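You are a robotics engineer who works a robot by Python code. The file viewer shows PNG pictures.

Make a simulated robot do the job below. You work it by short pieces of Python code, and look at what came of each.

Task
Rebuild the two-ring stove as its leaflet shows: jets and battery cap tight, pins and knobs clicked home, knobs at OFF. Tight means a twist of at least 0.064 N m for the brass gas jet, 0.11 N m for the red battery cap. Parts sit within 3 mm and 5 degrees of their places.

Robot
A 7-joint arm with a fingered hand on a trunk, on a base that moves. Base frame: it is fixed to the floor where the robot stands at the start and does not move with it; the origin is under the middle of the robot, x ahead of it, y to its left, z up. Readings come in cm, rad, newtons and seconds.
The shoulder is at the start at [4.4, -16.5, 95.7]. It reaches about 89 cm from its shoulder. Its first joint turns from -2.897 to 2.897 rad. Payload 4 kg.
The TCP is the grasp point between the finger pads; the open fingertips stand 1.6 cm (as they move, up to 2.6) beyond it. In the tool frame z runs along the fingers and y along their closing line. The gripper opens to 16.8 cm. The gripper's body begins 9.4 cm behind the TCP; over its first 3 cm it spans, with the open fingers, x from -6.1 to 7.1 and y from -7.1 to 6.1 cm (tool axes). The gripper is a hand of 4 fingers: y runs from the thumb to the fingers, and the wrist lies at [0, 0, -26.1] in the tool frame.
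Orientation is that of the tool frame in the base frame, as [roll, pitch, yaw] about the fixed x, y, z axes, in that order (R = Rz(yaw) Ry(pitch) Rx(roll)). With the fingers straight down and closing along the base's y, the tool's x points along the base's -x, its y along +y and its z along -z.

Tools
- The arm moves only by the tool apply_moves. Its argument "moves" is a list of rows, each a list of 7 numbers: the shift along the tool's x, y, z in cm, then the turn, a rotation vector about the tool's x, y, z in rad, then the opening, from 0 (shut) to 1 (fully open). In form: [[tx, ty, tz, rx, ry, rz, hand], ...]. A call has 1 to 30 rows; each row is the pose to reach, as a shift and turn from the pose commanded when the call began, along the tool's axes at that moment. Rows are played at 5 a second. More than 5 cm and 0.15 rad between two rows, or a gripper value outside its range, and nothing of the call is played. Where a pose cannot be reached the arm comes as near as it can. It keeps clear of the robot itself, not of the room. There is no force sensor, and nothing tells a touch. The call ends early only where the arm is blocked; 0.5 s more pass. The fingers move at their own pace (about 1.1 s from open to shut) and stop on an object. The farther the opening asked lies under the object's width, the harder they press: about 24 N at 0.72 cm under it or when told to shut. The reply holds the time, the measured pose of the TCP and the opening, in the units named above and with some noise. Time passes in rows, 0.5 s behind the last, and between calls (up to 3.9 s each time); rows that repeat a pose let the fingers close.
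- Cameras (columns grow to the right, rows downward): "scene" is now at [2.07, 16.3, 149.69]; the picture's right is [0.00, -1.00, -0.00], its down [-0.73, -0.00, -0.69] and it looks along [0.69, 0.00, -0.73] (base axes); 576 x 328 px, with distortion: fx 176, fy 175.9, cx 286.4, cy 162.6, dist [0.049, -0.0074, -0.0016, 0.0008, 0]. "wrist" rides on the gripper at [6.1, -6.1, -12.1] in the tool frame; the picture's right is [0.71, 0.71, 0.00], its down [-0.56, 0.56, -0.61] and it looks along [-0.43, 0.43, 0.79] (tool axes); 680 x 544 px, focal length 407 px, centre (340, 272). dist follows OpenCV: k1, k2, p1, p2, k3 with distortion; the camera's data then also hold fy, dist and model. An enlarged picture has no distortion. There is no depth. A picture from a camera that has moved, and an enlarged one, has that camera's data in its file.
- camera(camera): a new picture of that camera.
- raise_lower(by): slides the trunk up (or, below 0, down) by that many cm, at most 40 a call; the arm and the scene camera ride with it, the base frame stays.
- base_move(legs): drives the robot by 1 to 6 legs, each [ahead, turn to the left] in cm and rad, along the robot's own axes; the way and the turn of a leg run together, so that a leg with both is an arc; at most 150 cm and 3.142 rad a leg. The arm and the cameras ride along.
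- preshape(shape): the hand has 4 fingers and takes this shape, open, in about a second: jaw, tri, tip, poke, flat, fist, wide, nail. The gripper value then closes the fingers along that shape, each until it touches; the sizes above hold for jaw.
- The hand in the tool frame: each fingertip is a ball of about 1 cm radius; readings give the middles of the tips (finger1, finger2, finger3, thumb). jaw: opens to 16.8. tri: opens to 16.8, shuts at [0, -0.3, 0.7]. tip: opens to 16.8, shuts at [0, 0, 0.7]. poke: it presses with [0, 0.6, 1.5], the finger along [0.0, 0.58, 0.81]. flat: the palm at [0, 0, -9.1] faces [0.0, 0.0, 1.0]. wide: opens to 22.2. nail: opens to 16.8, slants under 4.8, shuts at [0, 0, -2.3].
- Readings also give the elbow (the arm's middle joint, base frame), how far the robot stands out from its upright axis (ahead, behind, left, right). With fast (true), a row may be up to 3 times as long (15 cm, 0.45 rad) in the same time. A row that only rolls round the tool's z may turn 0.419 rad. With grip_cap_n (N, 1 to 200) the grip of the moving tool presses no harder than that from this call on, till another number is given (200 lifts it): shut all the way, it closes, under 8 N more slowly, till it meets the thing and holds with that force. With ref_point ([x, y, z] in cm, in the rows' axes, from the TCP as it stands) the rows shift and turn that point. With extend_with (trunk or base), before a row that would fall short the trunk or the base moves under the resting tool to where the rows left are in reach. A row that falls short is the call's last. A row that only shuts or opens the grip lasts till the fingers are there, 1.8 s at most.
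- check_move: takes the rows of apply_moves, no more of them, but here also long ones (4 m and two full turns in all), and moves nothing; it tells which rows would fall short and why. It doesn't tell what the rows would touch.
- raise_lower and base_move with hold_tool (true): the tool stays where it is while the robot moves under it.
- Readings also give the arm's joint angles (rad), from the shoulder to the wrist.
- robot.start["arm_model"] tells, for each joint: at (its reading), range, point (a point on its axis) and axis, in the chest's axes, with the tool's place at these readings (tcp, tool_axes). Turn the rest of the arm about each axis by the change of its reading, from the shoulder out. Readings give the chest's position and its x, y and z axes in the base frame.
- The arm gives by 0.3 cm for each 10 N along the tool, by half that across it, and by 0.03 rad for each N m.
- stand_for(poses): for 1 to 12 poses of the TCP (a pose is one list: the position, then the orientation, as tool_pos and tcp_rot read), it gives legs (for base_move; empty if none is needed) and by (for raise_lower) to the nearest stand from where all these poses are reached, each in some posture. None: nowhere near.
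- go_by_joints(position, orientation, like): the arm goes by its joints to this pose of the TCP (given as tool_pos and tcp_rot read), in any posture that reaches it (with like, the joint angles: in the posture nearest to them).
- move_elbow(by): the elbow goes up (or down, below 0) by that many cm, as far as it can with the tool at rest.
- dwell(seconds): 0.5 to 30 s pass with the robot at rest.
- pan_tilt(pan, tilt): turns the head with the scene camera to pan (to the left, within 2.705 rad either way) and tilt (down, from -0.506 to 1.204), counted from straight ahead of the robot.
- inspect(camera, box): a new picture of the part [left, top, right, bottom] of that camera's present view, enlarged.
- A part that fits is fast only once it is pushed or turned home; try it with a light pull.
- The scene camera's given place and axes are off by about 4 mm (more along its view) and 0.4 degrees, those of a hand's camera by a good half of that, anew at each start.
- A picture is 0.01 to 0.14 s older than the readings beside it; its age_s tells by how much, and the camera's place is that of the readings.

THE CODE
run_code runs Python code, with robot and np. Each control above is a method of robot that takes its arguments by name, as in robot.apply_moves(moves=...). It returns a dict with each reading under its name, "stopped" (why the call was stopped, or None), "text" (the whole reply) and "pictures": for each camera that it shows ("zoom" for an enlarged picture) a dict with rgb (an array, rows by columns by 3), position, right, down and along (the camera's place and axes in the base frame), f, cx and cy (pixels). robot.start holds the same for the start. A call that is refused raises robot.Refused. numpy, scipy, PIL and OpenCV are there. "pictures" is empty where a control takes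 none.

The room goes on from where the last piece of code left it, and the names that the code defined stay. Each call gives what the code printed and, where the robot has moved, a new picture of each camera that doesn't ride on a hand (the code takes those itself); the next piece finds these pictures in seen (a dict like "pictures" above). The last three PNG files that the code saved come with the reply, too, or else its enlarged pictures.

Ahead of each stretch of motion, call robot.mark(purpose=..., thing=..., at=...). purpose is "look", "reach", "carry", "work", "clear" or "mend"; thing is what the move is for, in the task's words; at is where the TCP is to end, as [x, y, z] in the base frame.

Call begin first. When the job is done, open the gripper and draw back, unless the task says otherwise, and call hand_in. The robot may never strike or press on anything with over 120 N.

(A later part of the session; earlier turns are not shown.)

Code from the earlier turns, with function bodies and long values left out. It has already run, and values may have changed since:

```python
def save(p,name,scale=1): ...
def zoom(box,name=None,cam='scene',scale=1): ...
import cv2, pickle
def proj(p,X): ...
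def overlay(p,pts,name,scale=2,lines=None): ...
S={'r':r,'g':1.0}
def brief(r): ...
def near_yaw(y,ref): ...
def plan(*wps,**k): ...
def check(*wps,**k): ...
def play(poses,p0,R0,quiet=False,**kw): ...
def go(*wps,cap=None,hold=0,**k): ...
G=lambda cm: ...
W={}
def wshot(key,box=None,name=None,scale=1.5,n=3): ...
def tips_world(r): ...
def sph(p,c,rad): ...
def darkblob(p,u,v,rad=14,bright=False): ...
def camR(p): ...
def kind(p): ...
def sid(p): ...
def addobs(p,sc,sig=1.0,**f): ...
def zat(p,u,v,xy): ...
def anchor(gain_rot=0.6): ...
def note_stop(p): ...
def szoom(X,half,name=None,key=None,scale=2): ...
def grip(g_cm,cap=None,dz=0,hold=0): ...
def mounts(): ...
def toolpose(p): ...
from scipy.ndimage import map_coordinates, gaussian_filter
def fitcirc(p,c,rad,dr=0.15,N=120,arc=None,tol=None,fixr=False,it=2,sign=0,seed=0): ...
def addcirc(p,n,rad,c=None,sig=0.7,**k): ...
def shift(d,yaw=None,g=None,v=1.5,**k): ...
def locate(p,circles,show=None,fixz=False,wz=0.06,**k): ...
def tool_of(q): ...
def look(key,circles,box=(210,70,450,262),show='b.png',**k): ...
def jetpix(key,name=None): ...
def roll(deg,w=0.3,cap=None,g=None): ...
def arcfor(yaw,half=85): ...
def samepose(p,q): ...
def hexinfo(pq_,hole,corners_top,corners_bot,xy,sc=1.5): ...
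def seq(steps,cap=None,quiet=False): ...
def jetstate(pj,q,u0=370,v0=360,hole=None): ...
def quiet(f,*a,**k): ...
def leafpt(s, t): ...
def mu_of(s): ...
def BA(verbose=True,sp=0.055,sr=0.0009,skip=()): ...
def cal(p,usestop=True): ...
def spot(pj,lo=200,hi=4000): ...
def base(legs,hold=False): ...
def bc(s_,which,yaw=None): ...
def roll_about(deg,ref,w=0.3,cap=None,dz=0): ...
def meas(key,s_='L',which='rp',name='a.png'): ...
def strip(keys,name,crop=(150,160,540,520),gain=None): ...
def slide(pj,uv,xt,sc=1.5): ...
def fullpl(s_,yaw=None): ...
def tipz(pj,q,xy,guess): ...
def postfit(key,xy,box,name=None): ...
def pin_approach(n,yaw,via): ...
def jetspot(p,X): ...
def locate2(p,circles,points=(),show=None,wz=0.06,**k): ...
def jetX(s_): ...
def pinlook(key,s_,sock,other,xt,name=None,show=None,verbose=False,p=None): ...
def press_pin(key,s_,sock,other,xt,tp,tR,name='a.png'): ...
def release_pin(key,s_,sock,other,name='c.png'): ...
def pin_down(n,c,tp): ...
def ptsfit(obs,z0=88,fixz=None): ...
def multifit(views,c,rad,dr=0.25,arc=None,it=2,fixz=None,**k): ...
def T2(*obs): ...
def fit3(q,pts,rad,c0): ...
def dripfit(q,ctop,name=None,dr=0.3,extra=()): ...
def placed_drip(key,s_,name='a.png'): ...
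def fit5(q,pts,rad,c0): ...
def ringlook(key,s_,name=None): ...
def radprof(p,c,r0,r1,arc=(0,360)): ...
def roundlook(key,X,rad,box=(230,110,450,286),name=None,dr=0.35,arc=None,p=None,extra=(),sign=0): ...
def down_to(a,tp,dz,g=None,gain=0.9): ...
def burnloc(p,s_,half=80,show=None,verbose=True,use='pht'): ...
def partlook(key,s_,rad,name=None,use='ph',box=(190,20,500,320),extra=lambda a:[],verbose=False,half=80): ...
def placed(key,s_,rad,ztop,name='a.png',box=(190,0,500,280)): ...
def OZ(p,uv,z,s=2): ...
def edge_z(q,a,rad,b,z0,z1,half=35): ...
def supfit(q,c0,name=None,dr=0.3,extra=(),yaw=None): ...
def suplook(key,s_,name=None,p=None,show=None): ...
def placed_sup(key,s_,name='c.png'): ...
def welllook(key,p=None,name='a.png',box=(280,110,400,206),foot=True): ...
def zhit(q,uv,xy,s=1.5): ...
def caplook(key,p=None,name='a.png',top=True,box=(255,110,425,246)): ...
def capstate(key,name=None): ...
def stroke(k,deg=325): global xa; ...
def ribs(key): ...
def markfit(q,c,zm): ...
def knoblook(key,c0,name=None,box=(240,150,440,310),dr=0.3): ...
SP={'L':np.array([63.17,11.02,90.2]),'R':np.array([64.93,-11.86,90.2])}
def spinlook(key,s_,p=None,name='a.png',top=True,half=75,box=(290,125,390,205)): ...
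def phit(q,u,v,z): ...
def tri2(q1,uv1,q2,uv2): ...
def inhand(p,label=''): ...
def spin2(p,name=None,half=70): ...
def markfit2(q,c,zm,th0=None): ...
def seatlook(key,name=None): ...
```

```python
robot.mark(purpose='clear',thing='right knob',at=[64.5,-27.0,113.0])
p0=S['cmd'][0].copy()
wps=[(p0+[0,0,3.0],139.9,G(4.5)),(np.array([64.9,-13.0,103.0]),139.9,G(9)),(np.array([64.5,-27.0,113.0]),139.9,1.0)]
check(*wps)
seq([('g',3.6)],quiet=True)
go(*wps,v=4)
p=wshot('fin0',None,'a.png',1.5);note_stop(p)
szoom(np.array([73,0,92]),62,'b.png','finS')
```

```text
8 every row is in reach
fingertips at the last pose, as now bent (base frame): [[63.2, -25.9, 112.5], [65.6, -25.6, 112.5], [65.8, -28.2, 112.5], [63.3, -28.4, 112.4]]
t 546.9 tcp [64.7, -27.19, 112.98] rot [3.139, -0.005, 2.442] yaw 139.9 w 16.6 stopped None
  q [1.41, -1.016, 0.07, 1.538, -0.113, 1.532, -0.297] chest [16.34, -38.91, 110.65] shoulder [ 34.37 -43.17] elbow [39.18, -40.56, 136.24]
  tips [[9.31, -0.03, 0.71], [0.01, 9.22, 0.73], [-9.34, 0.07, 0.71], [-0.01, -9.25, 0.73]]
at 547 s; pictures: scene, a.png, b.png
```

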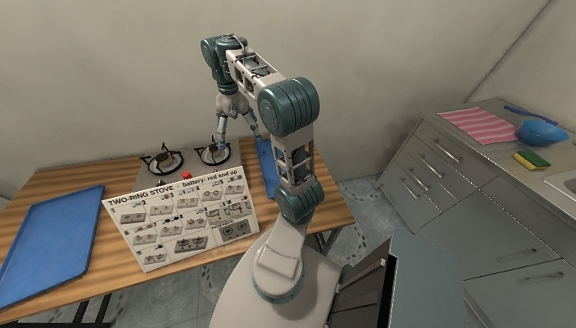

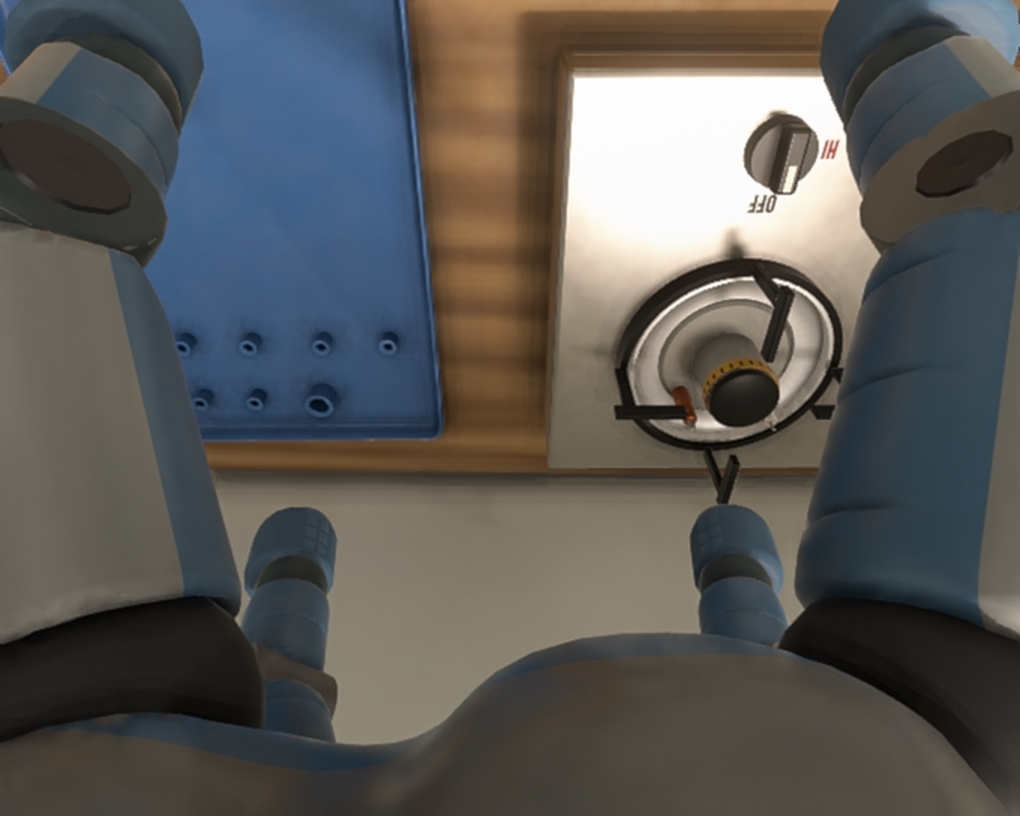

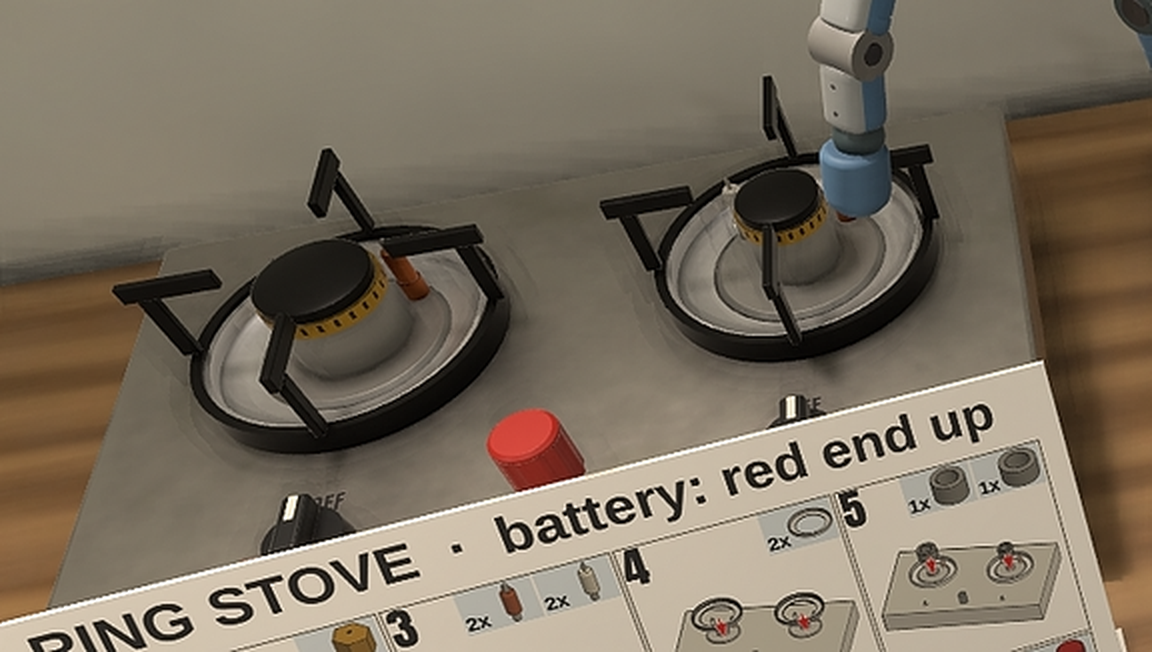

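```python
q=cal(W['fin0'],usestop=False);uv=proj(q,np.array([[64.91,-11.88,90.4]]))[0]
box=(int(uv[0]-55),int(uv[1]-40),int(uv[0]+55),int(uv[1]+48))
p=wshot('fin1',box,n=3);q=cal(p,usestop=False)
c,rr,sh,pts=fitcirc(q,np.array([64.91,-11.88,90.4]),1.79,dr=0.25,fixr=True,N=240);print(c.round(2),rr,sh,fit3(q,pts,1.79,c)[0].round(2))
markfit2(q,c,91.73);overlay(q,[pts],'a.png',1.2)
save(zoom([95,158,270,278]),'b.png',2.4)
save(zoom([0,110,360,315]),'c.png',2)
```

```text
[ 65.09 -11.93  90.4 ] 1.7937156946317094 0.7916666666666666 [ 65.07 -11.97  90.47]
mark: bearing 4.70, starts at 0.11, ends at 1.49, across 0.02, width 0.40
at 547 s; pictures: a.png, b.png, c.png
```

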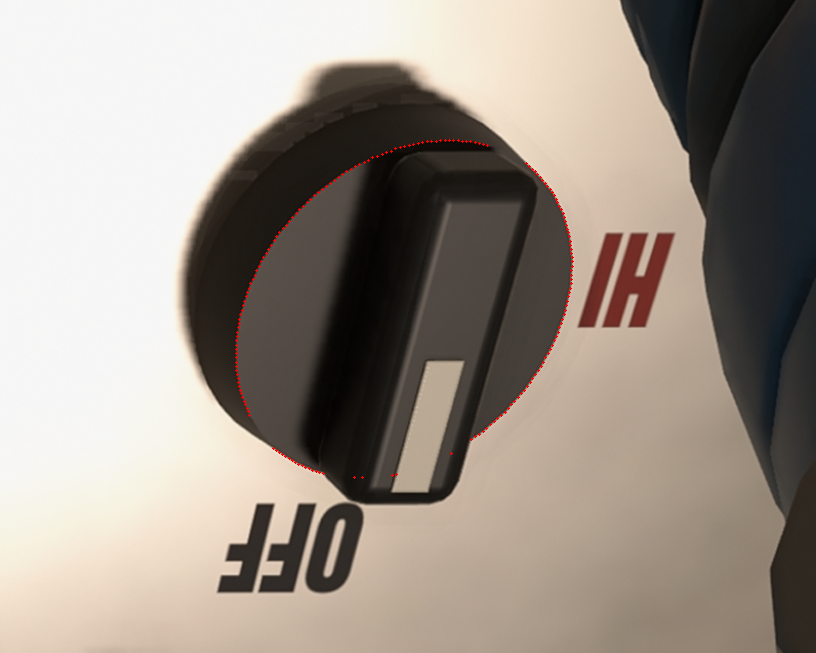

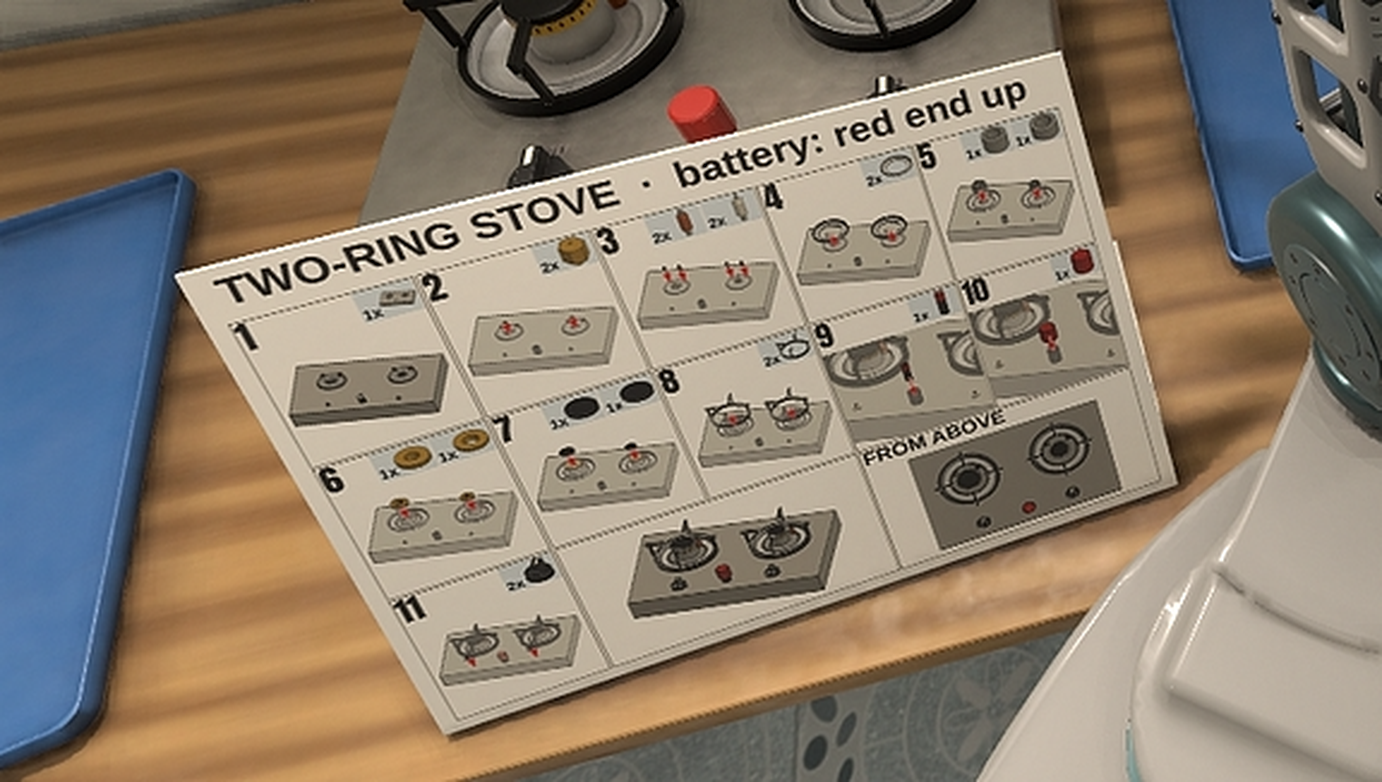

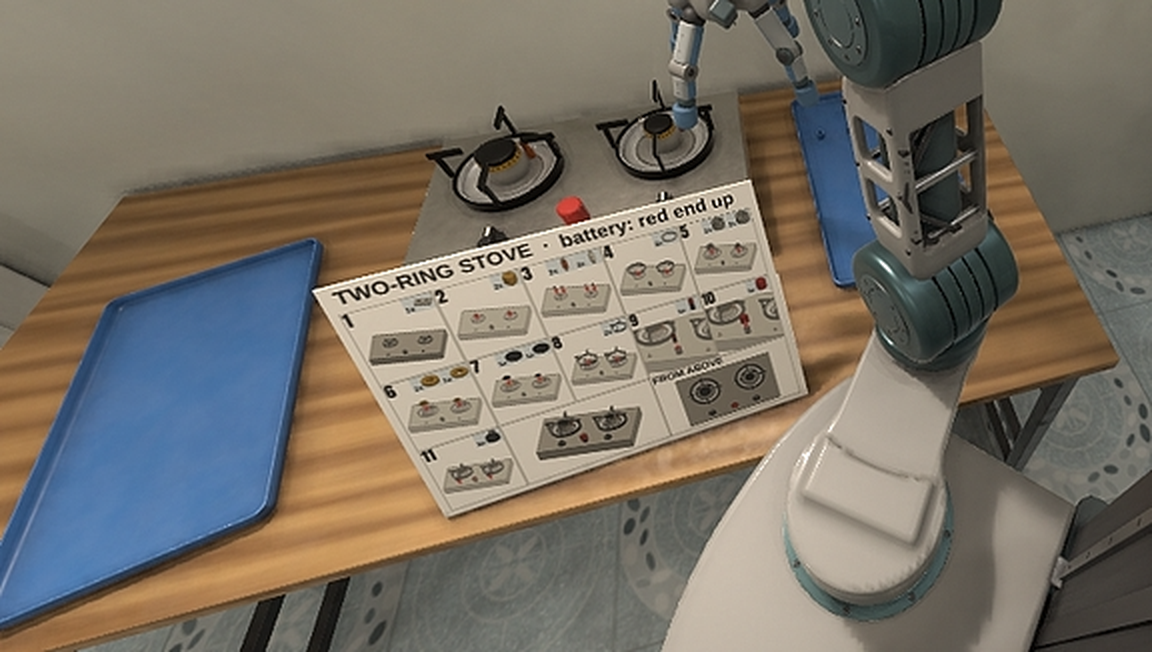

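Request:
hand_in()

```text
Handed in.
```

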